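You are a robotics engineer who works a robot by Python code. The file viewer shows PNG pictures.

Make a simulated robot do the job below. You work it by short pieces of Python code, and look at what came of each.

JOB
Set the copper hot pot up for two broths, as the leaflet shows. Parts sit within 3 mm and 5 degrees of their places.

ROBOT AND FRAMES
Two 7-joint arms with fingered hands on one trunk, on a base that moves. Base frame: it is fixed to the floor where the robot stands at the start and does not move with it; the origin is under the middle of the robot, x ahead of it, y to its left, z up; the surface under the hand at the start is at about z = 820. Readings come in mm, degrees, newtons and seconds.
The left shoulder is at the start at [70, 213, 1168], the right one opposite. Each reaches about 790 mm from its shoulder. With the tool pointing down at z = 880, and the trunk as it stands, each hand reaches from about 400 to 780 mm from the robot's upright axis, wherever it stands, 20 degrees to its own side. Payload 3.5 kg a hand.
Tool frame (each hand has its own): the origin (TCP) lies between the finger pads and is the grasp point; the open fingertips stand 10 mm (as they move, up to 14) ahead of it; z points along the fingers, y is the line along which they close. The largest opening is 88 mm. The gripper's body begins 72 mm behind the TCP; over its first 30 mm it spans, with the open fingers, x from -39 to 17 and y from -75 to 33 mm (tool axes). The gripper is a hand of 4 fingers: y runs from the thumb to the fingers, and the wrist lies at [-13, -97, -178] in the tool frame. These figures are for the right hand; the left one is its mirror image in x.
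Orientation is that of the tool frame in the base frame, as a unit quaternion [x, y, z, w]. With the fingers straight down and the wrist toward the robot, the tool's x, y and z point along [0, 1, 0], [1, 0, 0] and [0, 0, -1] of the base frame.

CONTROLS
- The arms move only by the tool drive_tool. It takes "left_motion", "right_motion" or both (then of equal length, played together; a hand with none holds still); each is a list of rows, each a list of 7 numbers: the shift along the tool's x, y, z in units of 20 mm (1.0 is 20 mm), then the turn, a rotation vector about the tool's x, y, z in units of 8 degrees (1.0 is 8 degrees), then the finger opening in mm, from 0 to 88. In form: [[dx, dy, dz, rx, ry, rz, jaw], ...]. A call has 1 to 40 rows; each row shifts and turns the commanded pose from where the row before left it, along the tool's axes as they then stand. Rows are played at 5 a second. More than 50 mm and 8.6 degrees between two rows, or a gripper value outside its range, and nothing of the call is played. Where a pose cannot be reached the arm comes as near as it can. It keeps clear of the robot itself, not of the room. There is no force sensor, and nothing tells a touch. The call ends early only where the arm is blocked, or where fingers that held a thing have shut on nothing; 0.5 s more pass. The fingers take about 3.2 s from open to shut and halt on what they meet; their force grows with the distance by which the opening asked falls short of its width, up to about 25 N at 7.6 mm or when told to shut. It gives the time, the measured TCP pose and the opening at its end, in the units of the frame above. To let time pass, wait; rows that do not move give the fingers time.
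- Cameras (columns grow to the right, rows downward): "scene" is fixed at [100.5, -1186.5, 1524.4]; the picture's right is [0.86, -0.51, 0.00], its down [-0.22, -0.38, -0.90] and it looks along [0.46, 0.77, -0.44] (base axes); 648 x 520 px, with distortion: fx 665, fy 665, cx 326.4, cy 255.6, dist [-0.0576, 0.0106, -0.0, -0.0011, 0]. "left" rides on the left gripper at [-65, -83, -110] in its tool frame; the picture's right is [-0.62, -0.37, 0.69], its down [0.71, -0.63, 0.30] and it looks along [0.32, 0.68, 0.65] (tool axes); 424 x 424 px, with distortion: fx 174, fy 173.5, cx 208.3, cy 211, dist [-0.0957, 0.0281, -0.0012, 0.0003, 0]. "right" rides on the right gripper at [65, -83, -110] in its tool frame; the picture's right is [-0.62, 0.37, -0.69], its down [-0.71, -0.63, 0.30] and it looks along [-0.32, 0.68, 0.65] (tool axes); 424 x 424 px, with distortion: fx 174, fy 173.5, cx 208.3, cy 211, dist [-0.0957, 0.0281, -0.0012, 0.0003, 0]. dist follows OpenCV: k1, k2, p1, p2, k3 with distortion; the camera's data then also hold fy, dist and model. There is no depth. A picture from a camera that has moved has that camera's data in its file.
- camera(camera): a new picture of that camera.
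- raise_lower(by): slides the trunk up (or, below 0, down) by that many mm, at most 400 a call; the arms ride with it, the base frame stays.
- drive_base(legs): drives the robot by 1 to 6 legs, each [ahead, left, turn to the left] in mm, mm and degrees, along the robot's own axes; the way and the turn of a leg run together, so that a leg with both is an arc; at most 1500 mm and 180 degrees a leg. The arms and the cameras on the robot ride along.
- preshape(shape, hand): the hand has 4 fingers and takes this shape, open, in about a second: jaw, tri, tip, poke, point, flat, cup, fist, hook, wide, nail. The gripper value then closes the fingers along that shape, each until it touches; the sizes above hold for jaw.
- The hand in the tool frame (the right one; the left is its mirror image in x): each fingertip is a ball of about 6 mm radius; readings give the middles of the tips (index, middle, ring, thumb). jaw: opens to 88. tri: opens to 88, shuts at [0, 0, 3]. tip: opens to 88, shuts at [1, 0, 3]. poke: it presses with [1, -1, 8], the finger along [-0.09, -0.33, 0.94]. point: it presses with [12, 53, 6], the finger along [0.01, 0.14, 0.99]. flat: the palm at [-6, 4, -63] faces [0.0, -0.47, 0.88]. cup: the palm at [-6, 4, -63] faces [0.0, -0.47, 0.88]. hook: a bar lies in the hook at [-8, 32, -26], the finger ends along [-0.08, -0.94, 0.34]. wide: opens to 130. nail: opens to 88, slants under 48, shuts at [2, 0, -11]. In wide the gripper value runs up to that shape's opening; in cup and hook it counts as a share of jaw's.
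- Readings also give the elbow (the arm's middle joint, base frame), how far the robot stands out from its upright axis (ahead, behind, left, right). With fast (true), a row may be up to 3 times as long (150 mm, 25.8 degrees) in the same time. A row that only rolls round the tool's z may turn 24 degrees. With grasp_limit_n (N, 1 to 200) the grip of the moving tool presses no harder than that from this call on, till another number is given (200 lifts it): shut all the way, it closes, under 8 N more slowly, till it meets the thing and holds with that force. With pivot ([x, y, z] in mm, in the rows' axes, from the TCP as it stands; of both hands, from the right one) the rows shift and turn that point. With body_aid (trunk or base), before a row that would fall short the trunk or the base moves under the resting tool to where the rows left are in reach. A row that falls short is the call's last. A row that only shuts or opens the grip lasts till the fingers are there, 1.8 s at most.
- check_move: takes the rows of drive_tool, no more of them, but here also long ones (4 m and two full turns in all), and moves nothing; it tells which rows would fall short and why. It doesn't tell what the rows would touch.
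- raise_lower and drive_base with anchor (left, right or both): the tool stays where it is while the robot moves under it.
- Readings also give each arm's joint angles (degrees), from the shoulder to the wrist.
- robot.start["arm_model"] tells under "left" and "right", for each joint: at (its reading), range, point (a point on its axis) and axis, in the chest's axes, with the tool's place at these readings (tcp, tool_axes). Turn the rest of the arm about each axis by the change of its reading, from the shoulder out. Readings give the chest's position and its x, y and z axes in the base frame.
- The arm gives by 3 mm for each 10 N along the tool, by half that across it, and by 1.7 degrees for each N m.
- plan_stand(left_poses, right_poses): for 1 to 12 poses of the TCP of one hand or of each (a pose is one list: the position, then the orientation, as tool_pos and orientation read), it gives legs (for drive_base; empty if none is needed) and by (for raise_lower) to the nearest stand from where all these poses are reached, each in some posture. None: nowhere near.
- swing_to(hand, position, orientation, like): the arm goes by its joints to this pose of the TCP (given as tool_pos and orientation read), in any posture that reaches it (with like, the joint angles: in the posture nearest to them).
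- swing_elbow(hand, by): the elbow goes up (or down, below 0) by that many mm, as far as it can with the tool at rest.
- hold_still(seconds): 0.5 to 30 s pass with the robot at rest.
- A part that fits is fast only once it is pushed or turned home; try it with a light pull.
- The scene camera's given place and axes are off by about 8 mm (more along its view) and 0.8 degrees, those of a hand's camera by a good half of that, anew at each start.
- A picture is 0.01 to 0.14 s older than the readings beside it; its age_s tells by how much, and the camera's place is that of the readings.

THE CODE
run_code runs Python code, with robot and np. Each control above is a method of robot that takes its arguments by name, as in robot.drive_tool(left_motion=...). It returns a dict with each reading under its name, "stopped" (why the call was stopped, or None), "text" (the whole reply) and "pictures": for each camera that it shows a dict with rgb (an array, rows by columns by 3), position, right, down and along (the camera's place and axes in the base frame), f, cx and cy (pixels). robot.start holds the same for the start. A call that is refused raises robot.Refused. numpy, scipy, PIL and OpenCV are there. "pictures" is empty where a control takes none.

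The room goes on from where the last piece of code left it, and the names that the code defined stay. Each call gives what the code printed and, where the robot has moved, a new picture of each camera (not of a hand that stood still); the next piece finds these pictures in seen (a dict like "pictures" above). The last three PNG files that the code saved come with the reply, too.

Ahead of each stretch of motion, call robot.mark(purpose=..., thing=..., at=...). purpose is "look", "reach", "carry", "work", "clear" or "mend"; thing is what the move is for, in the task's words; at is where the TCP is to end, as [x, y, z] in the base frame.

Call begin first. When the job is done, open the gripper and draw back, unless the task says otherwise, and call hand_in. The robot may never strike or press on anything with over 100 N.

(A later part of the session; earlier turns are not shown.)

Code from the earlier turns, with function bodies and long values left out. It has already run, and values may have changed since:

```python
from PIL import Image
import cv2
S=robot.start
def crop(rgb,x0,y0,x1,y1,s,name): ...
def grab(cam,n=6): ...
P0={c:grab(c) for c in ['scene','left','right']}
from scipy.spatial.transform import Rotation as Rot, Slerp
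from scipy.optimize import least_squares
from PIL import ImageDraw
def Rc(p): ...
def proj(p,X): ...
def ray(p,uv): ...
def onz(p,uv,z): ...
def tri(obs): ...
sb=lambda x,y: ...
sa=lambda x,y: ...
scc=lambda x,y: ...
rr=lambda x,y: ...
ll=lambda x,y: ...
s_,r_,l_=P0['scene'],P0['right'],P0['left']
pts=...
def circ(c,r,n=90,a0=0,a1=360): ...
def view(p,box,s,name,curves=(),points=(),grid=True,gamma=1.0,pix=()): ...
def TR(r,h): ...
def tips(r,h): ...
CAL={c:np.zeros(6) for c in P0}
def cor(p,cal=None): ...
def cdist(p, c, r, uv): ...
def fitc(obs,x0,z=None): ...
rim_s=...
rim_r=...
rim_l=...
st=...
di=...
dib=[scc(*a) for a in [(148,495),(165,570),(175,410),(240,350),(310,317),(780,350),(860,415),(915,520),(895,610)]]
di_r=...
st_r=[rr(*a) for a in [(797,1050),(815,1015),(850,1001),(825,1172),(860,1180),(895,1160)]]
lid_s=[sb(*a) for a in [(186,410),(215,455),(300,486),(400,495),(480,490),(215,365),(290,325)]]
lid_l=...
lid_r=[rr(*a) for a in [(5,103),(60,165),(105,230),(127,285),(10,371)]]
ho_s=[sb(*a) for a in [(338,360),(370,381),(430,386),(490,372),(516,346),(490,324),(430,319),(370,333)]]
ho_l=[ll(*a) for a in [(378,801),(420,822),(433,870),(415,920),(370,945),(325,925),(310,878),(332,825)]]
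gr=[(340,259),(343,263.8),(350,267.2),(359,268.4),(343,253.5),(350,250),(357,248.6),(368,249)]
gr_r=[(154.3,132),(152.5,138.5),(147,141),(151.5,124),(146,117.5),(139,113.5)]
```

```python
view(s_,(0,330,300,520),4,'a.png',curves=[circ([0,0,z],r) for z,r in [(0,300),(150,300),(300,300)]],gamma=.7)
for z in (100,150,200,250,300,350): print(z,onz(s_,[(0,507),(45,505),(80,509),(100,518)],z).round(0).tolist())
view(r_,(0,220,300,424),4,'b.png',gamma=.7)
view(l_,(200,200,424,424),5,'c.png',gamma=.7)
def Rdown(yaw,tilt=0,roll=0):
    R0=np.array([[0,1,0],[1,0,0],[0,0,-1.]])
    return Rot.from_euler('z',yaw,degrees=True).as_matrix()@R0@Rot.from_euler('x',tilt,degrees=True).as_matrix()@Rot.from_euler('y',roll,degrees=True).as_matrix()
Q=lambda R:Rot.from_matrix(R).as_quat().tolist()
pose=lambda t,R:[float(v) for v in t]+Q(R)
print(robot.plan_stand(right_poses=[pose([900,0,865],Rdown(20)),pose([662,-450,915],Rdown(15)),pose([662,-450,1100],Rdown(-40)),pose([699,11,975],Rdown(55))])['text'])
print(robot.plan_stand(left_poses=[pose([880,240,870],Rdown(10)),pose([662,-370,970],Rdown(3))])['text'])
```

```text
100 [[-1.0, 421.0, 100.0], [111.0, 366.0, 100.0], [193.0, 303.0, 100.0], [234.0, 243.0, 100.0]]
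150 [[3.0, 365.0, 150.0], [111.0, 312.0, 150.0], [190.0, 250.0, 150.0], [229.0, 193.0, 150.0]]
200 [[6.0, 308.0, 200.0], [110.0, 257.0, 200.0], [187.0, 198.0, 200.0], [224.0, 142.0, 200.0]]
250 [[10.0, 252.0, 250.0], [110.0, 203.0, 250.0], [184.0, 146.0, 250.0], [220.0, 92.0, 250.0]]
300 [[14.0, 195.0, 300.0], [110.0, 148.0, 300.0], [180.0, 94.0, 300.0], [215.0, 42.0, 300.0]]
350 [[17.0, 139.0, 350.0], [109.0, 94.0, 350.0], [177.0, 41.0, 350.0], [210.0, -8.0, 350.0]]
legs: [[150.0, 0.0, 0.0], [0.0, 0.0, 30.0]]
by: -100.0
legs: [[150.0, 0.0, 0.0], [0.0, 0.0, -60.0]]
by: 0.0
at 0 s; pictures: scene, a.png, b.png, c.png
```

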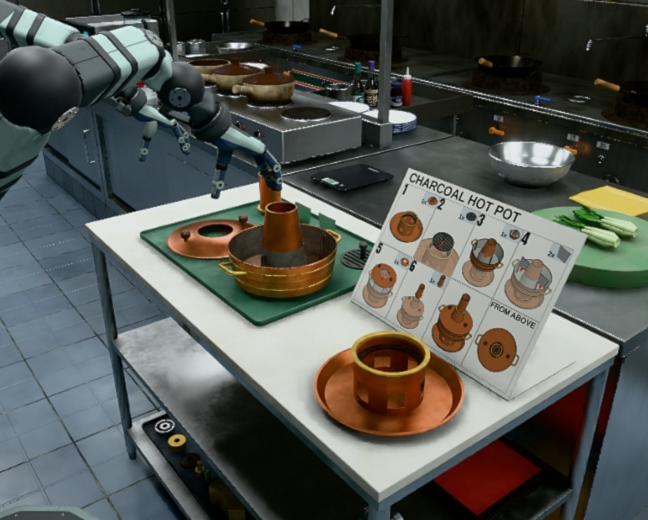

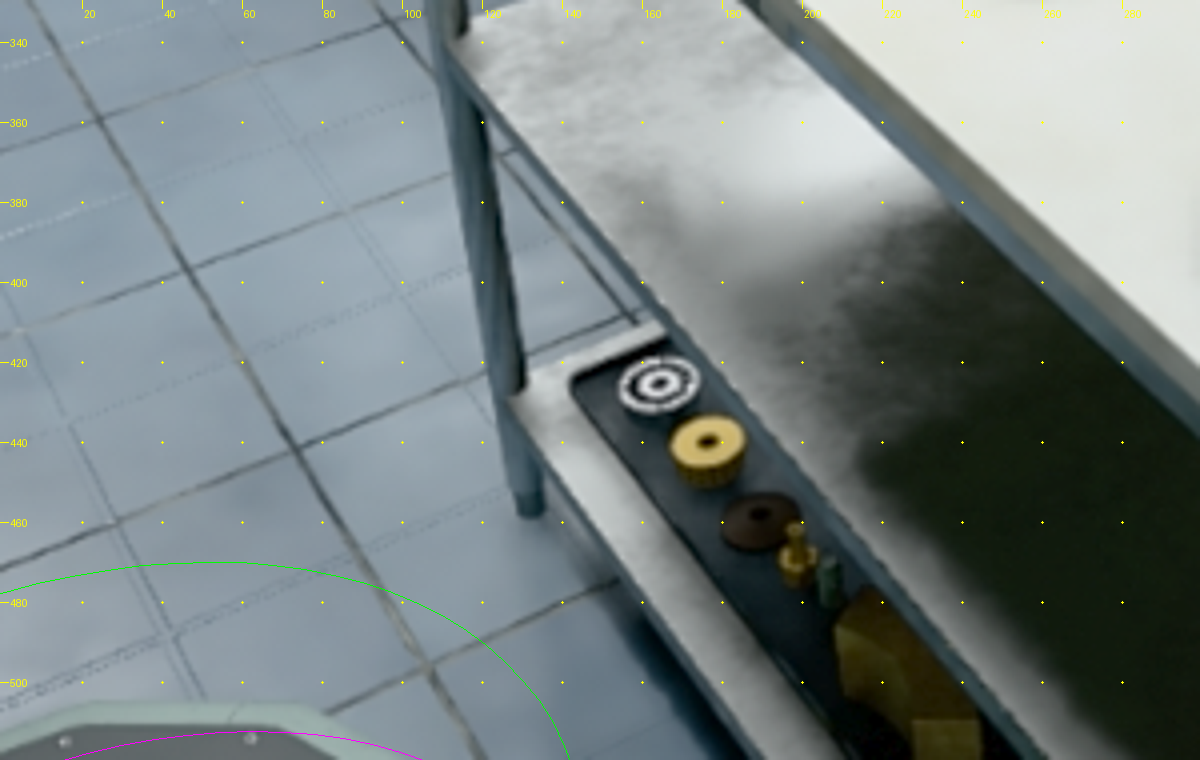

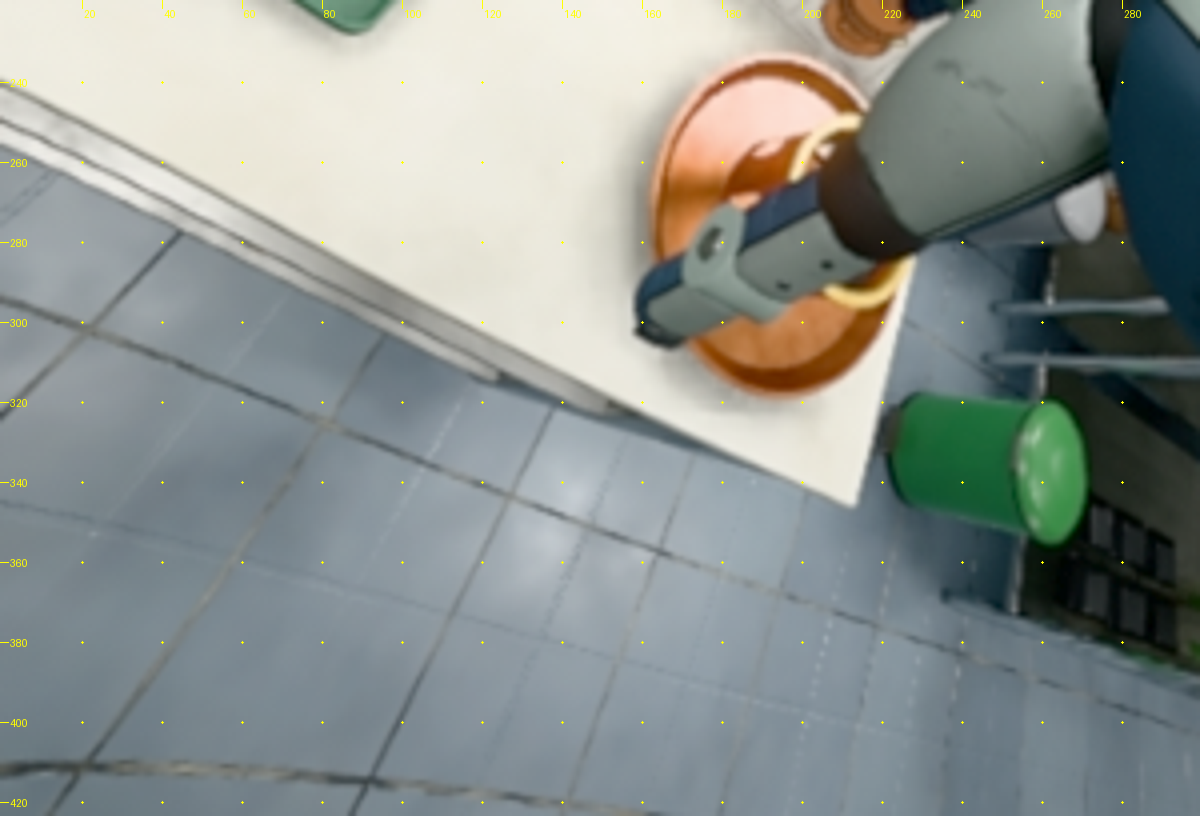

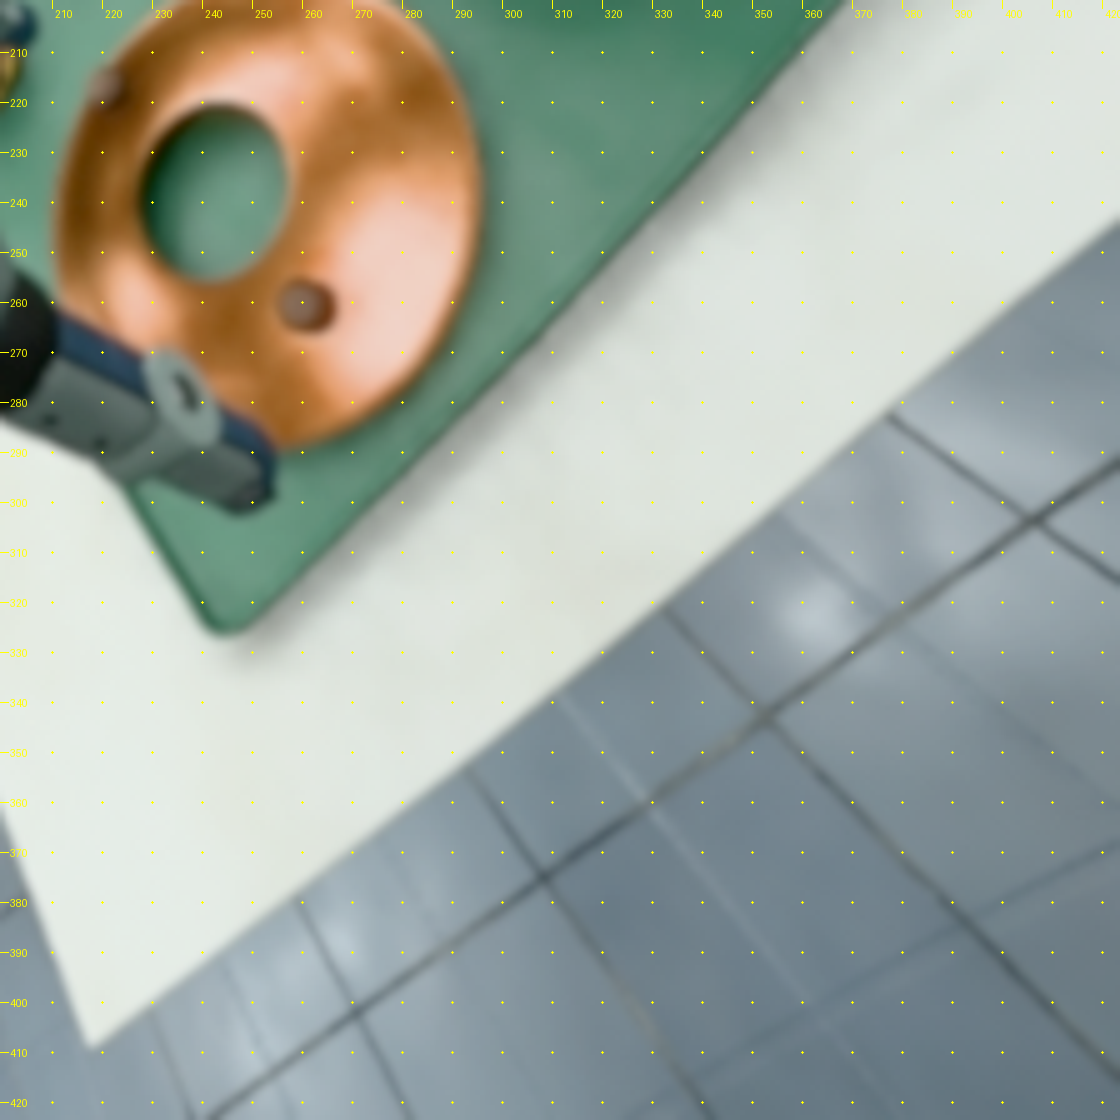

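```python
AM=S['arm_model']
def fk(h,q,full=False):
    m=AM[h]; R=np.eye(3); t=np.zeros(3); P=[]
    for i in range(7):
        a=np.array(m['axis'][i]); p=np.array(m['point'][i]); P.append(R@p+t)
        Ri=cv2.Rodrigues(a/np.linalg.norm(a)*np.radians(q[i]-m['at'][i]))[0]
        t=t+R@(p-Ri@p); R=R@Ri
    o=(R@np.array(m['tcp'])+t,R@np.array(m['tool_axes']).T)
    return o+(P,) if full else o
def chest(st):
    x,y,hd,z=st; R=Rot.from_euler('z',hd,degrees=True).as_matrix(); return np.array([x,y,z])+R@[3,0,0],R
def ik(h,t,R,st,q0=None):
    c,C=chest(st); tl=C.T@(np.array(t)-c); Rl=C.T@R; rg=np.array(AM[h]['range']); q0=np.array(AM[h]['at'] if q0 is None else q0,float)
    q0=np.clip(q0,rg[:,0]+3.1,rg[:,1]-3.1)
    def f(q):
        a,B=fk(h,q); return np.r_[a-tl,200*cv2.Rodrigues(B@Rl.T)[0].ravel(),0.003*(q-q0)]
    r=least_squares(f,q0,bounds=(rg[:,0]+3,rg[:,1]-3),max_nfev=60)
    return r.x,np.linalg.norm(r.fun[:6])
def test(h,L,st):
    q=None
    for t,R in L:
        q,e=ik(h,t,R,st,q); c,C=chest(st); print('  ',h,np.round(t),q.round(0),round(e,1),'elbow',(C@fk(h,q,True)[2][3]+c).round(0))
for st in [(135,-20,20,1100),(135,-20,30,1169),(130,20,15,1100),(135,-20,15,1050)]:
    print(st)
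    test('right',[([900,-3,1000],Rdown(10)),([900,-3,865],Rdown(10)),([662,-450,915],Rdown(6)),([699,11,975],Rdown(55)),([699,11,1100],Rdown(55)),([662,-450,1100],Rdown(-40)),([662,-450,1050],Rdown(-40))],st)
# shelves
print(tri([(s_,(379,502)),(r_,(213.3,346))]),tri([(s_,(85.5,224.5)),(l_,(217.5,409.5))]))
for z in (150,480): print(onz(r_,[(0,249),(0,256),(124,314),(152,322)],z),onz(s_,[(127,428),(111,339),(133,458)],z))
```

```text
(135, -20, 20, 1100)
   right [ 900   -3 1000] [115.   8.  30.  36.  41. -32. -31.] 0.0 elbow [ 542. -124. 1204.]
   right [900  -3 865] [104.  10.  29.  43.  30. -18. -24.] 0.0 elbow [ 559. -134. 1149.]
   right [ 662 -450  915] [165.  38. -62. 104. -27. -11. -44.] 0.0 elbow [ 407. -361. 1307.]
   right [699  11 975] [149.   7.  -1. 105. -18. -14. -32.] 0.0 elbow [ 449. -174. 1338.]
   right [ 699   11 1100] [161.   6.  -3.  95. -22. -34. -23.] 0.0 elbow [ 399. -183. 1369.]
   right [ 662 -450 1100] [166.   5. -60. 104.  -9. -27.  10.] 0.0 elbow [ 372. -215. 1380.]
   right [ 662 -450 1050] [161.   7. -61. 109. -11. -17.  11.] 0.0 elbow [ 395. -217. 1370.]
(135, -20, 30, 1169)
   right [ 900   -3 1000] [117.  31.  40.  60.  45.  -8. -35.] 0.0 elbow [ 581. -167. 1270.]
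   right [900  -3 865] [104.  26.  26.  58.  25.  -5. -22.] 0.0 elbow [ 594. -138. 1209.]
   right [ 662 -450  915] [167.  50. -81. 102. -37.  -4. -48.] 0.0 elbow [ 461. -360. 1331.]
   right [699  11 975] [147.  22.  -6. 115. -11.  -2. -44.] 0.0 elbow [ 507. -185. 1383.]
   right [ 699   11 1100] [160.   2. -25. 110. -35. -19. -26.] 0.0 elbow [ 422. -124. 1437.]
   right [ 662 -450 1100] [165.  13. -75. 112. -12. -13.   5.] 0.0 elbow [ 418. -212. 1439.]
   right [ 662 -450 1050] [160.  18. -74. 115. -14.  -4.   6.] 0.0 elbow [ 446. -223. 1423.]
(130, 20, 15, 1100)
   right [ 900   -3 1000] [111.   3.  25.  26.  35. -41. -30.] 0.0 elbow [ 529.  -96. 1181.]
   right [900  -3 865] [101.   6.  26.  35.  26. -24. -25.] 0.0 elbow [ 541. -109. 1131.]
   right [ 662 -450  915] [ 155.  103.   55.   84.   80.   10. -100.] 0.0 elbow [ 325. -451. 1054.]
   right [699  11 975] [141.  31.  30. 102.  18. -18. -54.] 0.0 elbow [ 465. -255. 1287.]
   right [ 699   11 1100] [149.  30.  40.  91.  32. -35. -55.] 0.0 elbow [ 435. -257. 1316.]
   right [ 662 -450 1100] [167.  13. -49.  96.   2. -29.   4.] 0.0 elbow [ 354. -231. 1371.]
   right [ 662 -450 1050] [163.  15. -50. 101.  -0. -20.   5.] 0.0 elbow [ 372. -237. 1363.]
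(135, -20, 15, 1050)
   right [ 900   -3 1000] [111.  -4.  -1.  18.   6. -57.   2.] 0.0 elbow [ 528. -116. 1130.]
   right [900  -3 865] [106.  -1.  15.  33.  21. -33. -12.] 0.0 elbow [ 536. -120. 1104.]
   right [ 662 -450  915] [164.  31. -54. 103. -25. -17. -38.] 0.0 elbow [ 380. -351. 1279.]
   right [699  11 975] [151.   0.  -1.  97. -26. -23. -24.] 0.0 elbow [ 418. -166. 1296.]
   right [ 699   11 1100] [159.   2.   1.  82. -29. -43. -14.] 0.0 elbow [ 389. -183. 1315.]
   right [ 662 -450 1100] [166.   2. -54.  96.  -8. -37.  12.] 0.0 elbow [ 351. -219. 1332.]
   right [ 662 -450 1050] [162.   3. -55. 102. -11. -27.  14.] 0.0 elbow [ 369. -216. 1325.]
(array([ 517.8, -633.5,  802.5]), array([ 0.5, -0.3, -0.9,  0.7])) (array([390.3, 572.8, 810.8]), array([ 2.3,  0.9, -0.5,  1.4]))
[[ 463.32   48.6   150.  ]
 [ 444.49   25.82  150.  ]
 [ 521.63 -581.29  150.  ]
 [ 566.08 -761.22  150.  ]] [[ 392.11  510.87  150.  ]
 [ 481.43 1043.17  150.  ]
 [ 370.04  370.87  150.  ]]
[[ 453.82  -14.26  480.  ]
 [ 440.63  -30.22  480.  ]
 [ 494.67 -455.52  480.  ]
 [ 525.81 -581.57  480.  ]] [[322.1  103.32 480.  ]
 [389.97 507.81 480.  ]
 [305.32  -3.07 480.  ]]
at 0 s; pictures: none, as the robot has not moved
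```

```python
ST={'r':S}
def upd(r,show=True):
    ST['r']=r
    if show:
        print('t',r['time_s'],'stopped',r['stopped'],'base',r['robot x, y, heading'],'chest',r['chest position'])
        for h in ('left','right'):
            t,R=TR(r,h); yaw=np.degrees(np.arctan2(R[1,1],R[0,1]))
            print(h,t,'yaw %.1f'%yaw,'z-axis',np.round(R[:,2],3).tolist(),'w',r[h+'_gripper_width'],'q',r[h+'_joint angles'],'el',r[h+'_elbow'])
    return r
def stand():
    r=ST['r']; return tuple(r['robot x, y, heading'])+(r['chest position'][2],)
def leg_to(x,y,hd):
    x0,y0,h0=ST['r']['robot x, y, heading']; th=np.radians(hd-h0); a=np.radians(h0)
    d=np.array([[np.cos(a),np.sin(a)],[-np.sin(a),np.cos(a)]])@[x-x0,y-y0]
    if abs(th)>1e-3:
        V=np.array([[np.sin(th),-(1-np.cos(th))],[1-np.cos(th),np.sin(th)]])/th; d=np.linalg.solve(V,d)
    return [float(d[0]),float(d[1]),float(hd-h0)]
PICS={'0':P0}; RD={'0':S}
def snap(name,cams=('scene','left','right'),n=5):
    PICS[name]={}
    for c in cams: PICS[name][c]=grab(c,n); PICS[name][c]['cam']=c
    RD[name]=ST['r']; return PICS[name]
robot.mark(purpose='reach',thing='grate',at=[900,-3,862])
lg=leg_to(135,-20,20); print(lg)
upd(robot.drive_base(legs=[lg]))
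P1=snap('1')
```

```text
[129.81820505320002, -42.70690458388935, 19.9]
t 2.1 stopped None base [135.3, -18.1, 20.1] chest [140.0, -19.2, 1167.7]
left [ 553.9  357.6 1085.2] yaw 19.8 z-axis [-0.001, -0.002, -1.0] w 87.6 q [155.8, 28.9, 28.6, 114.2, 38.9, -6.6, -15.7] el [209.5, 371.6, 1402.1]
right [ 697.6  -56.5 1142.8] yaw 20.0 z-axis [-0.002, 0.001, -1.0] w 87.7 q [150.9, 40.9, 51.2, 107.9, 63.2, -10.2, -26.7] el [461.1, -318.0, 1368.6]
at 2 s; pictures: scene, right, left
```

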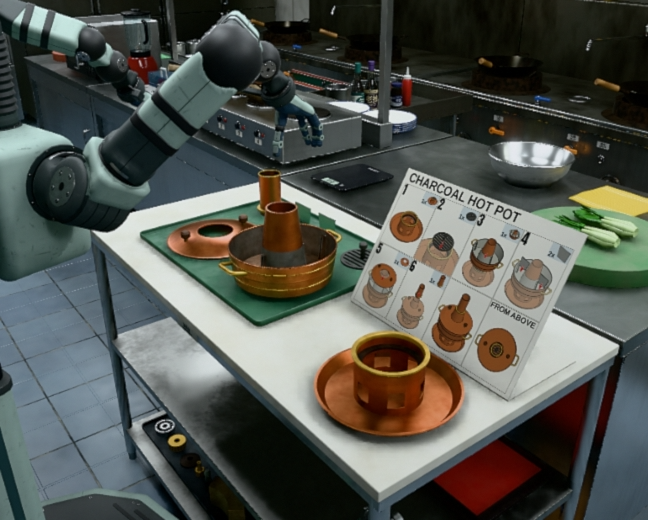

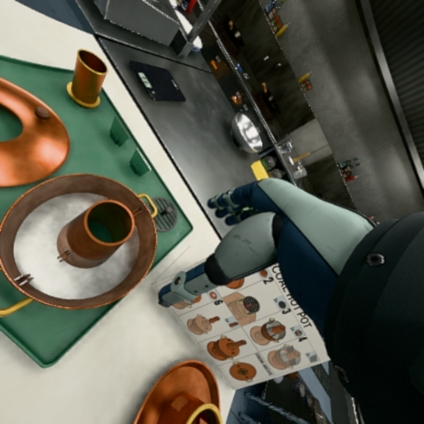

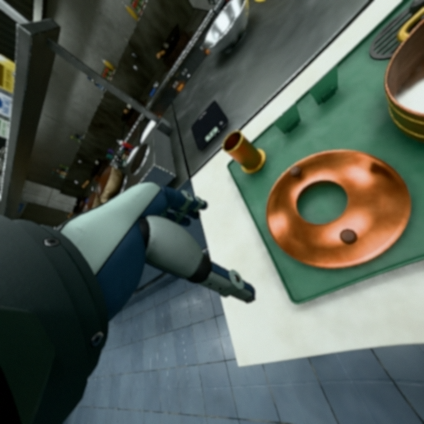

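```python
view(P1['right'],(0,160,200,380),6,'a.png',gamma=.8)
view(P1['right'],(0,30,200,200),7,'b.png',gamma=.8)
view(P1['left'],(180,0,424,310),5,'c.png',gamma=.8)
```

```text
at 2 s; pictures: a.png, b.png, c.png
```

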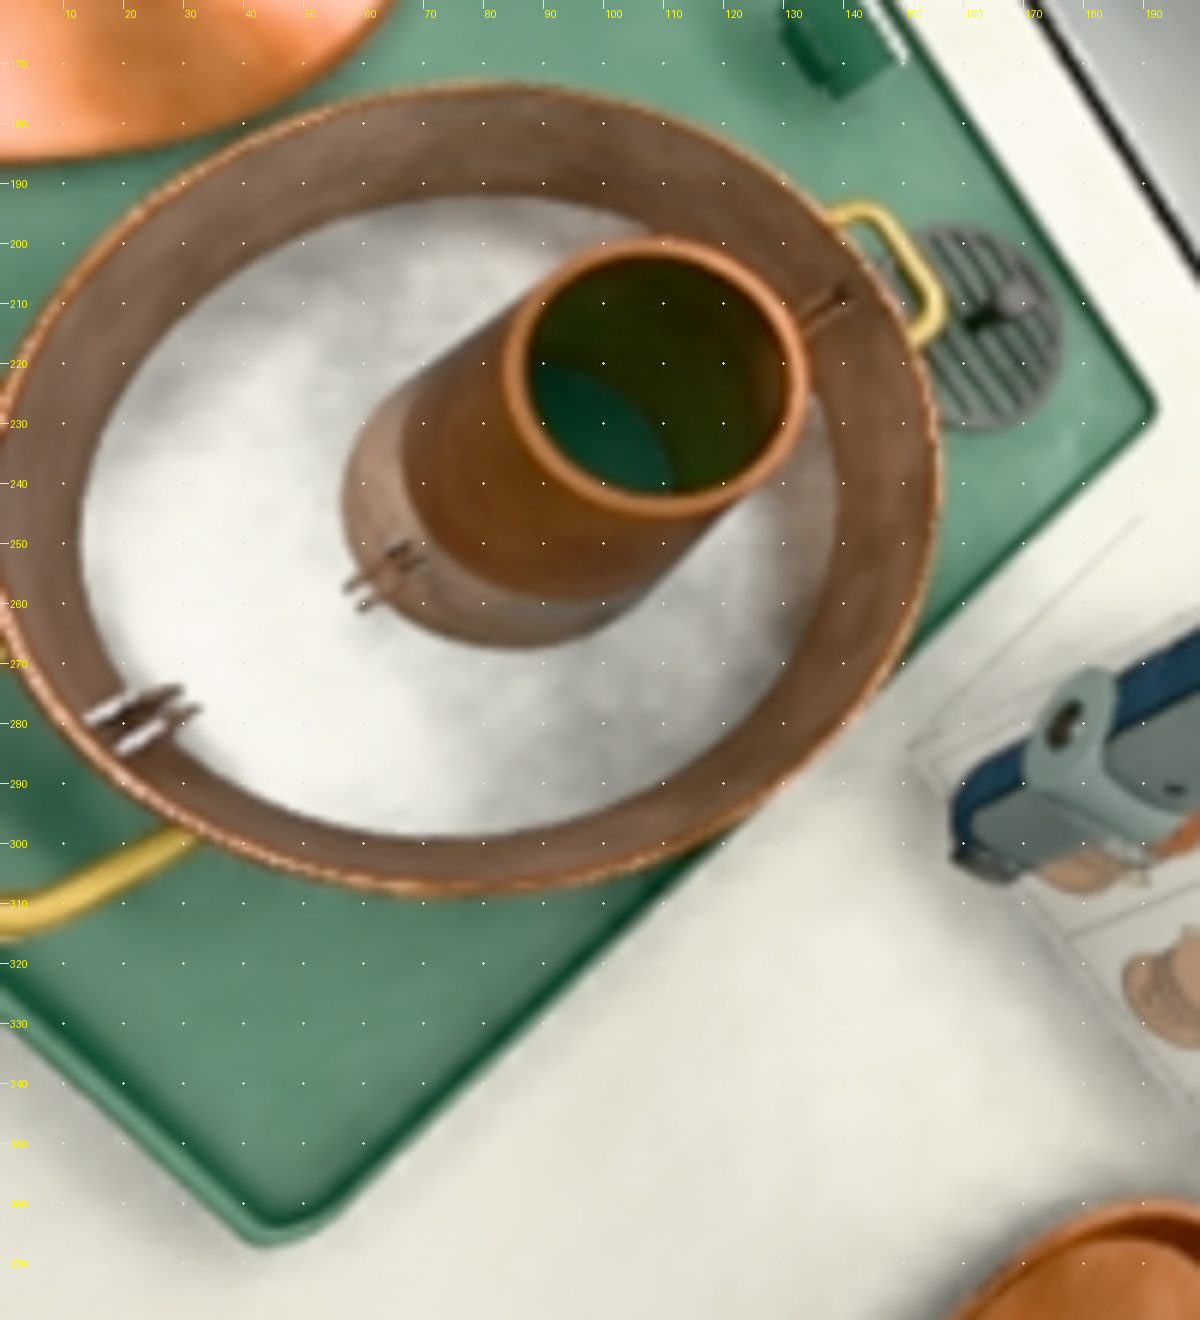

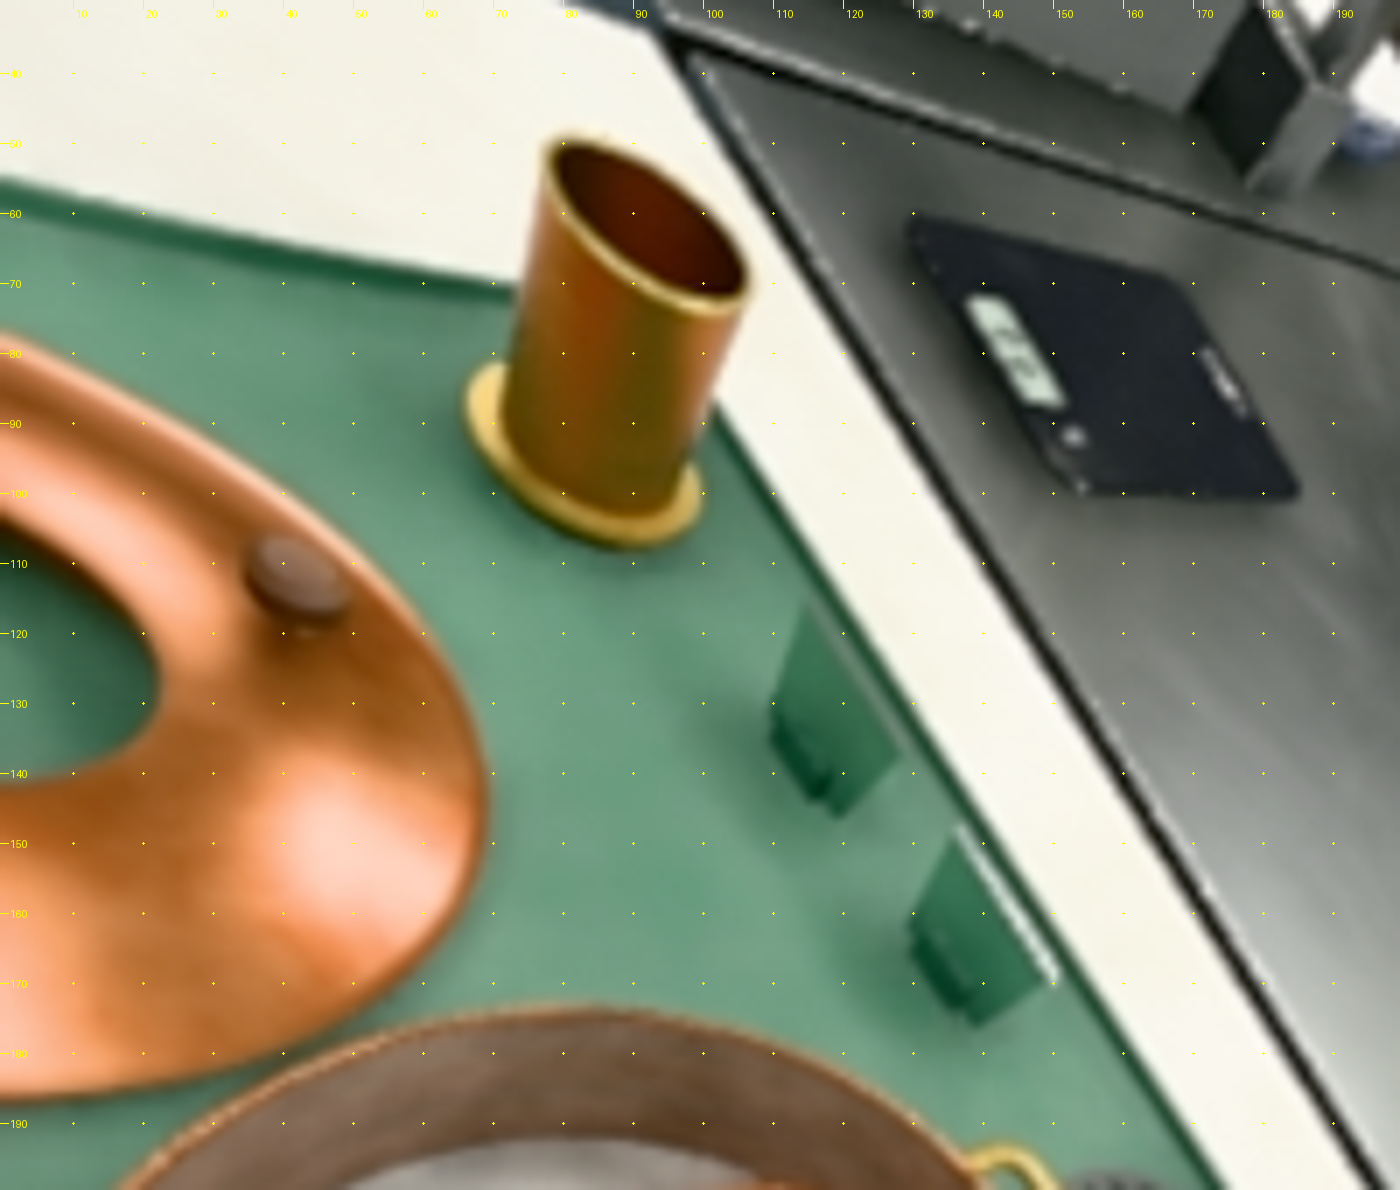

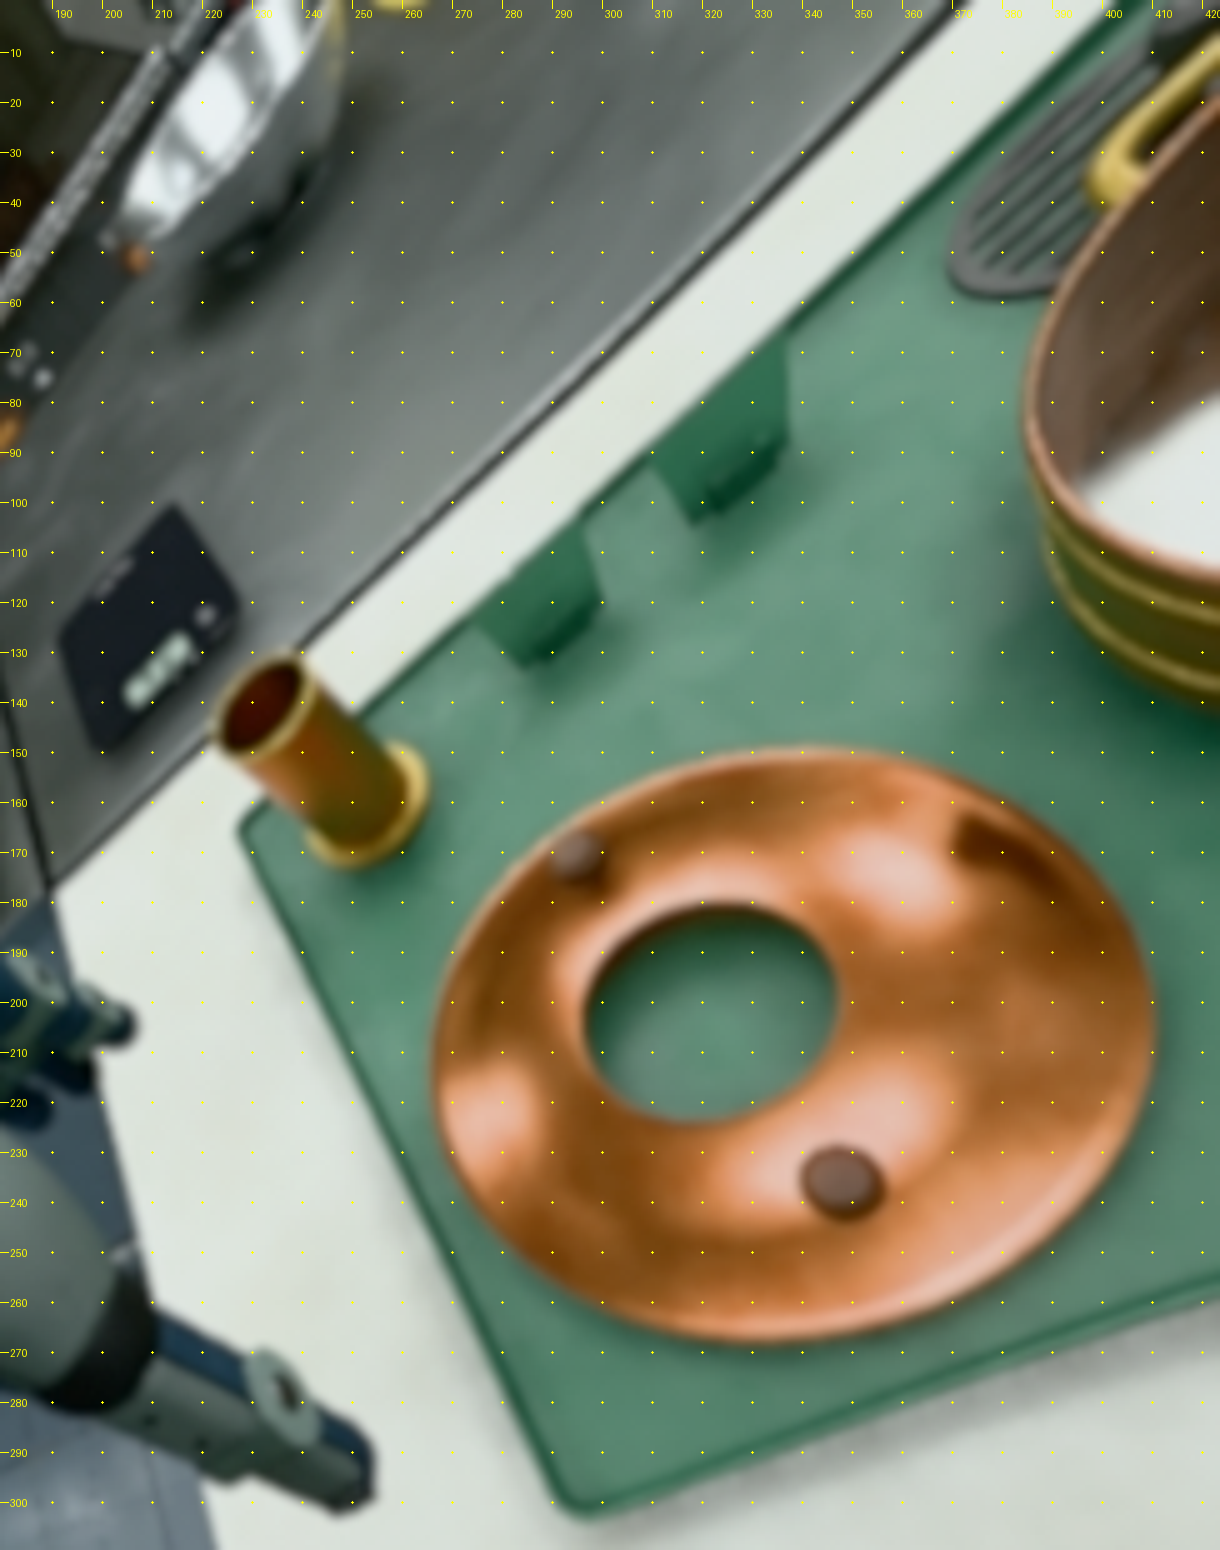

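```python
OP={}; OC={}; XP={}; XC={}; FIX={}; PN={}
def addp(n,pic,cam,uv,s=.5): OP[(n,pic,cam)]=(np.array(uv,float),s)
def addc(n,pic,cam,uv,s=.6): OC[(n,pic,cam)]=(np.array(uv,float),s)
for k in ['div1L','div1R','div2L','div2R','knobN','knobF','leafTL','leafBL']:
    for p,uv in pts[k]: addp(k,'0',p['cam'],uv)
for n,pic,cam,uv in [('div1L','1','right',(115.3,114.5)),('div1R','1','right',(129.3,137)),('div2L','1','right',(136.3,147.3)),('div2R','1','right',(150.5,170)),
 ('knobF','1','right',(42,112.6)),('knobF','1','left',(295,171)),('knobN','1','left',(348,236.3)),('leafBL','1','right',(150.5,284.3)),
 ('tNR','0','scene',(379,502)),('tNR','0','right',(213.3,346)),('tNL','0','scene',(85.5,224.5)),('tNL','0','left',(217.5,409.5)),('tNL','1','left',(238.3,366)),
 ('btn','0','scene',(341.3,184.7)),('btn','1','right',(153,92)),('btn','1','left',(220.8,122.5)),
 ('logo','0','scene',(372.8,169.6)),('logo','1','right',(174.3,84)),('logo','1','left',(202,115)),
 ('disp','0','scene',(329.8,180.7)),('disp','1','right',(144.4,79.6)),('disp','1','left',(211.2,133.7)),
 ('gk','0','scene',(363,243)),('gk','1','right',(169,209.2))]: addp(n,pic,cam,uv)
ra=lambda x,y:(x/6-.5,160+y/6-.5); rb=lambda x,y:(x/7-.5,30+y/7-.5); lc=lambda x,y:(180+x/5-.5,y/5-.5)
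for n,pic,cam,uv in [('rim','0','scene',rim_s),('rim','0','right',rim_r),('rim','0','left',rim_l),('st','0','scene',st if False else [scc(*a) for a in [(326,255),(360,320),(450,370),(560,387),(680,365),(750,315),(765,265),(735,205),(650,158),(540,141),(430,158),(355,200)]]),('st','0','right',st_r),
 ('dish','0','scene',di),('dish','0','right',di_r),('lid','0','scene',lid_s),('lid','0','left',lid_l),('lid','0','right',lid_r),('hole','0','scene',ho_s),('hole','0','left',ho_l),('grate','0','scene',gr),('grate','0','right',gr_r),
 ('rim','1','right',[ra(*a) for a in [(30,352),(135,215),(290,122),(490,84),(680,120),(830,218),(920,370),(938,490),(900,660),(780,795),(620,870),(440,890),(270,860),(130,790),(30,680)]]),
 ('rim','1','left',[lc(*a) for a in [(1205,110),(1120,208),(1060,300),(1031,410),(1065,500),(1130,548),(1205,573)]]),
 ('chim','1','right',[ra(*a) for a in [(516,365),(555,283),(650,245),(755,285),(799,385),(765,468),(665,505),(560,460)]]),
 ('chim','0','right',[(83.6,86),(93,79.8),(105,83.2),(117,92.5),(121.8,103.5),(113,111),(100,107.6),(88,97.5)]),
 ('chim','0','scene',[(266,207.2),(270,203.3),(281,201.5),(292,203.2),(295.8,206.5),(291,210.6),(280,212.4),(270,210.9)]),
 ('chim','0','left',[ll(*a) for a in [(476,315),(490,268),(540,222),(605,203),(631,235),(612,285),(560,328),(505,342)]]),
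 ('floor','1','right',[ra(*a) for a in [(80,540),(130,370),(280,240),(480,195),(620,218),(836,490),(790,660),(640,795),(440,837),(260,800)]]),
 ('grate','1','right',[ra(*a) for a in [(950,222),(1010,245),(1050,295),(1064,350),(1040,410),(985,433),(950,427)]]),
 ('grate','1','left',[lc(*a) for a in [(1100,72),(1020,150),(960,225),(948,268),(990,299),(1045,293)]]),
 ('lid','1','right',[rb(*a) for a in [(10,336),(150,405),(300,500),(420,612),(488,790),(440,935),(330,1025),(180,1085),(20,1104)]]),
 ('lid','1','left',[lc(*a) for a in [(430,1060),(470,920),(620,790),(820,744),(1020,800),(1130,915),(1157,1020),(1100,1180),(950,1305),(770,1344),(590,1300),(470,1190)]]),
 ('hole','1','left',[lc(*a) for a in [(582,1020),(620,940),(720,901),(810,930),(840,995),(800,1080),(695,1124),(610,1090)]]),
 ('hole','1','right',[rb(*a) for a in [(10,520),(100,580),(150,640),(160,690),(120,752),(20,783)]]),
 ('exttop','1','right',[rb(*a) for a in [(548,160),(575,138),(640,158),(715,215),(750,280),(715,305),(650,283),(580,222)]]),
 ('exttop','1','left',[lc(*a) for a in [(217,735),(240,683),(290,655),(310,685),(285,730),(240,757)]]),
 ]: addc(n,pic,cam,uv)
XC.update(rim=[700,11,905,118],st=[663,-449,898,60],dish=[660,-451,835,125],lid=[648,282,827,120],hole=[649,278,851,43],grate=[899,-6,826,51],chim=[698,11,990,31],floor=[699,11,825,105],exttop=[840,390,930,28])
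def pic(name,cam,cal=None,pn=None):
    p=PICS[name][cam]; v=(cal or CAL)[cam]+((pn if pn is not None else PN).get((name,cam),0)); return cor(p,{cam:v})
def fixp(n,X,picn,uv,s=1.): FIX[n]=np.array(X); addp(n,picn,'scene',uv,s)
fixp('lth0',tips(S,'left')[3],'0',(141.8,158.2)); fixp('rth0',tips(S,'right')[3],'0',(214.8,194.3))
def cres(p,c,uv):
    # pixel distance by back-projection to the plane and local scale
    X=onz(p,uv,c[2]); d=X[:,:2]-c[:2]; r=np.linalg.norm(d,axis=1); u=d/r[:,None]
    Y=np.c_[c[:2]+u*c[3],np.full(len(r),c[2])]; a=proj(p,Y); t=proj(p,Y+np.c_[-u[:,1],u[:,0],0*r]*.2)-a; t/=np.linalg.norm(t,axis=1)[:,None]
    e=uv-a; return e[:,0]*t[:,1]-e[:,1]*t[:,0]
COAX=[('rim','chim'),('rim','floor'),('st','dish'),('lid','hole')]
SAMEZ=[('tNR','tNL'),('knobN','knobF'),('div1L','div1R'),('div2L','div2R'),('div1L','div2L')]
def BA(show=True):
    pn=sorted({k[0] for k in OP}-set(FIX)); cn=sorted({k[0] for k in OC}); pk=sorted({k[1:] for k in list(OP)+list(OC) if k[2]!='scene'}); cams=['scene','left','right']
    for n in pn:
        if n not in XP: XP[n]=tri([(pic(k[1],k[2]),v[0]) for k,v in OP.items() if k[0]==n])[0]
    x0=np.concatenate([CAL[c] for c in cams]+[PN.get(k,np.zeros(6)) for k in pk]+[XP[n] for n in pn]+[np.array(XC[n],float) for n in cn])
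    idx={};i=0
    for k,m in [(('cal',c),6) for c in cams]+[(('pn',k),6) for k in pk]+[(('p',n),3) for n in pn]+[(('c',n),4) for n in cn]: idx[k]=np.arange(i,i+m); i+=m
    B=[]
    def camof(x,a,b): return cor(PICS[a][b],{b:x[idx['cal',b]]+(x[idx['pn',(a,b)]] if b!='scene' else 0)})
    cidx=lambda a,b:np.r_[idx['cal',b],idx['pn',(a,b)]] if b!='scene' else idx['cal',b]
    for (n,a,b),(uv,s) in OP.items():
        if n in FIX: B.append((('P',n,a,b),cidx(a,b),lambda x,n=n,a=a,b=b,uv=uv,s=s:(proj(camof(x,a,b),FIX[n])[0]-uv)/s,s))
        else: B.append((('P',n,a,b),np.r_[cidx(a,b),idx['p',n]],lambda x,n=n,a=a,b=b,uv=uv,s=s:(proj(camof(x,a,b),x[idx['p',n]])[0]-uv)/s,s))
    for (n,a,b),(uv,s) in OC.items(): B.append((('C',n,a,b),np.r_[cidx(a,b),idx['c',n]],lambda x,n=n,a=a,b=b,uv=uv,s=s:cres(camof(x,a,b),x[idx['c',n]],uv)/s,s))
    for c in cams: B.append((None,idx['cal',c],lambda x,c=c:x[idx['cal',c]]/(np.array([6,6,10,.6,.6,.6])*(1 if c=='scene' else .55)),1))
    for k in pk: B.append((None,idx['pn',k],lambda x,k=k:x[idx['pn',k]]/np.array([.5,.5,.5,.12,.12,.12]),1))
    for a,b in COAX: B.append((None,np.r_[idx['c',a],idx['c',b]],lambda x,a=a,b=b:(x[idx['c',a]]-x[idx['c',b]])[:2]/.2,1))
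    for a,b in SAMEZ: B.append((None,np.r_[idx['p',a],idx['p',b]],lambda x,a=a,b=b:(x[idx['p',a]]-x[idx['p',b]])[2:]/.5,1))
    x=x0.copy()
    for it in range(7):
        Hh=np.eye(len(x))*1e-6; g=np.zeros(len(x))
        for k,ii,f,s in B:
            r=f(x); J=np.zeros((len(r),len(ii)))
            for j,m in enumerate(ii): y=x.copy(); y[m]+=1e-3; J[:,j]=(f(y)-r)/1e-3
            w=1/np.sqrt(1+(r/1.5)**2) if k else np.ones(len(r))
            Hh[np.ix_(ii,ii)]+=J.T@(J*w[:,None]); g[ii]+=J.T@(r*w)
        x-=np.linalg.solve(Hh,g)
    sd=np.sqrt(np.diag(np.linalg.inv(Hh)))
    for (t,n),ii in idx.items():
        {'cal':CAL,'pn':PN,'p':XP,'c':XC}[t][n]=x[ii].copy()
        if show is True and t!='pn' or (show and show is not True and (n in show or t=='cal')): print(t,n,x[ii].round(2),'sd',sd[ii].round(2))
    if show: print('bad',[(k,round(float(np.sqrt(np.mean(f(x)**2))*s),2)) for k,ii,f,s in B if k and np.sqrt(np.mean(f(x)**2))*s>.5])
BA()
```

```text
cal scene [ 0.97  0.62 18.05  0.05  0.1  -0.2 ] sd [3.29 2.45 6.63 0.11 0.14 0.13]
cal left [ 0.57 -1.79 -6.85  0.27 -0.37 -0.22] sd [1.66 1.57 1.89 0.17 0.16 0.16]
cal right [ 1.51  1.58  0.75 -0.07 -0.26 -0.18] sd [1.92 1.82 1.6  0.15 0.15 0.14]
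p btn [1107.47  419.19  838.59] sd [4.6  3.99 3.29]
p disp [1100.03  473.86  835.88] sd [4.76 4.39 3.44]
p div1L [872.36 270.96 881.77] sd [2.74 2.68 2.26]
p div1R [881.43 206.75 881.72] sd [2.74 2.61 2.28]
p div2L [885.12 173.2  881.72] sd [2.72 2.57 2.24]
p div2R [894.21 108.52 881.67] sd [2.73 2.55 2.26]
p gk [900.76  -7.3  864.52] sd [2.89 2.86 2.61]
p knobF [726.54 284.41 863.01] sd [2.09 2.32 2.13]
p knobN [565.39 263.37 863.18] sd [1.63 2.05 2.13]
p leafBL [ 772.78 -153.46  819.7 ] sd [2.27 2.66 2.42]
p leafTL [ 920.04 -138.52 1081.36] sd [3.11 3.01 2.07]
p logo [1273.06  494.68  835.32] sd [5.96 4.96 3.71]
p tNL [385.14 568.38 811.89] sd [2.01 3.59 2.5 ]
p tNR [ 513.41 -632.95  811.62] sd [2.53 3.82 2.48]
c chim [697.19   5.78 993.41  32.06] sd [1.71 2.11 1.61 0.25]
c dish [ 658.13 -449.96  837.21  123.17] sd [2.15 3.14 2.19 0.67]
c exttop [844.59 364.74 937.95  27.51] sd [2.75 2.8  2.3  0.48]
c floor [697.12   5.74 837.22 109.85] sd [1.73 2.12 3.39 0.77]
c grate [899.59  -7.69 824.91  53.6 ] sd [2.61 2.54 2.29 0.49]
c hole [646.28 274.27 849.94  44.23] sd [1.75 2.1  2.03 0.33]
c lid [646.25 274.28 830.86 120.61] sd [1.75 2.11 2.03 0.59]
c rim [697.14   5.67 907.13 118.19] sd [1.72 2.11 1.75 0.49]
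c st [ 658.23 -449.96  901.58   59.34] sd [2.14 3.14 1.96 0.45]
bad [(('P', 'div1R', '0', 'left'), 0.82), (('P', 'div2R', '0', 'left'), 0.54), (('P', 'leafBL', '0', 'right'), 0.75), (('P', 'div1L', '1', 'right'), 0.7), (('P', 'div2L', '1', 'right'), 0.7), (('P', 'tNR', '0', 'right'), 2.04), (('P', 'tNL', '0', 'scene'), 1.08), (('P', 'lth0', '0', 'scene'), 0.52), (('C', 'rim', '0', 'right'), 0.84), (('C', 'rim', '0', 'left'), 0.8), (('C', 'st', '0', 'right'), 0.73), (('C', 'dish', '0', 'scene'), 0.77), (('C', 'dish', '0', 'right'), 0.69), (('C', 'lid', '0', 'left'), 0.85), (('C', 'lid', '0', 'right'), 0.68), (('C', 'grate', '0', 'right'), 0.56), (('C', 'rim', '1', 'right'), 0.55), (('C', 'chim', '0', 'left'), 0.68), (('C', 'lid', '1', 'right'), 0.55), (('C', 'lid', '1', 'left'), 0.74)]
at 2 s; pictures: none, as the robot has not moved
```

```python
def dense(t0,R0,j0,W,blend=40):
    # W: list of (t,R,jaw); polyline with rounded corners
    K=[(np.array(t0,float),Rot.from_matrix(R0),j0)]+[(np.array(t,float),Rot.from_matrix(R),j) for t,R,j in W]
    V=np.array([np.r_[t,np.degrees((R*K[0][1].inv()).as_rotvec()),j] for t,R,j in K])
    out=[V[0]]
    for i in range(1,len(V)):
        if i<len(V)-1 and blend>0:
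            la=max(np.linalg.norm(V[i,:3]-V[i-1,:3]),1e-3); lb=max(np.linalg.norm(V[i+1,:3]-V[i,:3]),1e-3)
            a=V[i]+(V[i-1]-V[i])*min(.5,blend/la); b=V[i]+(V[i+1]-V[i])*min(.5,blend/lb)
            s=out[-1]; out+=[s+(a-s)*u for u in np.linspace(0,1,21)[1:]]
            out+=[(1-u)**2*a+2*u*(1-u)*V[i]+u*u*b for u in np.linspace(0,1,21)[1:]]
        else:
            s=out[-1]; out+=[s+(V[i]-s)*u for u in np.linspace(0,1,21)[1:]]
    return np.array(out)
def prof(L,ease=True):
    if not ease or L<1.5: n=max(1,int(np.ceil(L-1e-6))); return np.arange(1,n+1)/n
    for n in range(1,200):
        w=np.minimum(1,np.minimum(np.arange(1,n+1),np.arange(n,0,-1))/2.5)
        if w.sum()>=L: return np.cumsum(w)/w.sum()
def torows(t0,R0,Ps):
    rows=[];t,R=np.array(t0),R0
    for t1,R1,j in Ps:
        rows.append([float(v) for v in np.r_[R.T@(t1-t)/20,np.degrees(Rot.from_matrix(R.T@R1).as_rotvec())/8,np.clip(j,0,88)]]); t,R=t1,R1
    return rows
JAW={'left':88,'right':88}
def plan(Ws,v=30,w=6,blend=40,ease=True):
    D={};Ls={}
    for h,W in Ws.items():
        t0,R0=TR(ST['r'],h); V=dense(t0,R0,JAW[h],W,blend); d=np.diff(V,axis=0)
        s=np.r_[0,np.cumsum(np.maximum(np.maximum(np.linalg.norm(d[:,:3],axis=1)/v,np.linalg.norm(d[:,3:6],axis=1)/w),1e-7))]; D[h]=(t0,R0,V,s)
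    u=prof(max(d[3][-1] for d in D.values()),ease); out={};PP={}
    for h,(t0,R0,V,s) in D.items():
        X=np.stack([np.interp(u*s[-1],s,V[:,k]) for k in range(7)],1)
        PP[h]=[(x[:3],Rot.from_rotvec(np.radians(x[3:6])).as_matrix()@R0,x[6]) for x in X]; out[h+'_motion']=torows(t0,R0,PP[h])
    return out
def chk(Ws,**k):
    m=plan(Ws,**k); print(len(list(m.values())[0]),'rows;',robot.check_move(**m)['text'])
def play(m,show=True,**kw):
    r=upd(robot.drive_tool(**m,**kw),show)
    for k,rows in m.items(): JAW[k.split('_')[0]]=rows[-1][6]
    if r['stopped']: print(r['text'])
    return r
def go(Ws,v=30,w=6,blend=40,ease=True,show=True,**kw): return play(plan(Ws,v,w,blend,ease),show,**kw)
def grip(js,n=1,show=True,**kw): return play({h+'_motion':[[0,0,0,0,0,0,j]]*n for h,j in js.items()},show,**kw)
chk({'right':[([895,-8,1040],Rdown(0),44),([900,-5,920],Rdown(0),44),([900,-5,860],Rdown(0),44)]})
test('right',[([895,-8,1040],Rdown(0)),([900,-5,860],Rdown(0)),([900,-5,860],Rdown(10)),([658,-450,915],Rdown(-4)),([658,-450,915],Rdown(6))],stand())
test('right',[([895,-8,1040],Rdown(0)),([900,-5,860],Rdown(0)),([900,-5,860],Rdown(10)),([658,-450,915],Rdown(-4)),([658,-450,915],Rdown(6))],stand()[:3]+(1110,))
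```

```text
15 rows; every row is in reach
right fingertips at the last pose, as now bent (base frame): [[948.0, -1.0, 858.0], [949.0, -15.0, 857.0], [949.0, -29.0, 860.0], [849.0, -6.0, 859.0]]
   right [ 895   -8 1040] [114.   8.  32.  40.  47. -24. -24.] 0.0 elbow [ 544. -120. 1267.]
   right [900  -5 860] [ 92.   5.  26.  32.  32. -16. -15.] 0.0 elbow [ 557. -106. 1156.]
   right [900  -5 860] [ 94.   9.  27.  37.  25. -15. -22.] 0.0 elbow [ 562. -125. 1165.]
   right [ 658 -450  915] [165.  48. -56. 107. -15.   3. -43.] 0.0 elbow [ 413. -393. 1339.]
   right [ 658 -450  915] [165.  49. -58. 103. -21.  -5. -52.] 0.0 elbow [ 413. -399. 1332.]
   right [ 895   -8 1040] [116.   3.  27.  30.  49. -36. -27.] 0.0 elbow [ 535. -102. 1218.]
   right [900  -5 860] [102.   7.  26.  40.  34. -18. -14.] 0.0 elbow [ 557. -114. 1147.]
   right [900  -5 860] [104.  10.  25.  44.  26. -18. -21.] 0.0 elbow [ 560. -132. 1155.]
   right [ 658 -450  915] [160.  35. -62. 108. -26.  -3. -34.] 0.0 elbow [ 423. -341. 1320.]
   right [ 658 -450  915] [162.  38. -63. 105. -30.  -9. -43.] 0.0 elbow [ 417. -357. 1312.]
at 2 s; pictures: scene
```

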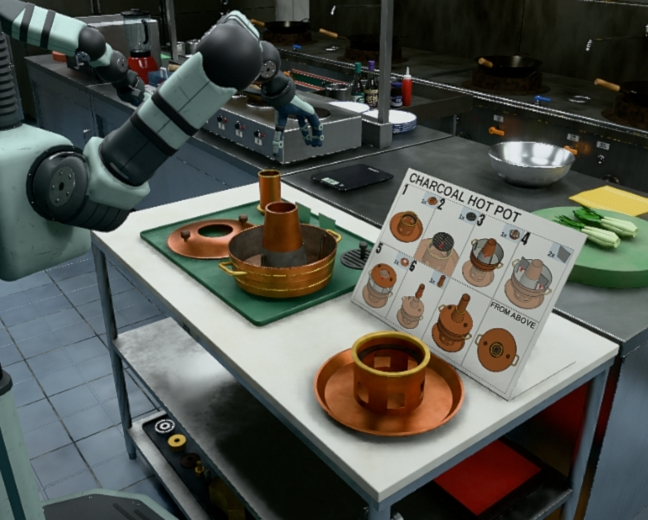

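```python
robot.mark(purpose='reach',thing='grate',at=[900,-5,860])
go({'right':[([890,-8,1050],Rdown(10),44),([900,-5,910],Rdown(10),44)]},blend=70)
print(ST['r']['right_fingertips'])
P2=snap('2',('scene','right'))
view(pic('2','right'),(60,140,300,380),5,'a.png',curves=[circ(XC['grate'],XC['grate'][3]),circ(XP['gk'],10)],points=tips(ST['r'],'right'),gamma=.7)
view(pic('2','scene'),(220,100,420,300),6,'b.png',points=tips(ST['r'],'right'),gamma=.7)
```

```text
t 6.0 stopped None base [135.2, -18.1, 20.1] chest [139.9, -16.6, 1169.2]
left [ 554.1  358.1 1084.9] yaw 19.8 z-axis [-0.001, -0.002, -1.0] w 87.6 q [155.9, 29.0, 28.6, 114.3, 38.9, -6.5, -15.7] el [208.0, 373.5, 1402.4]
right [898.5  -5.4 911.8] yaw 10.2 z-axis [-0.005, -0.003, -1.0] w 43.7 q [101.5, 13.8, 39.0, 44.4, 35.3, -11.4, -32.1] el [567.6, -143.2, 1203.1]
[[5.2, 28.1, 3.1], [-8.9, 28.2, 3.2], [-22.7, 28.1, -0.9], [0.3, -28.1, 2.4]]
at 6 s; pictures: scene, right, a.png, b.png
```

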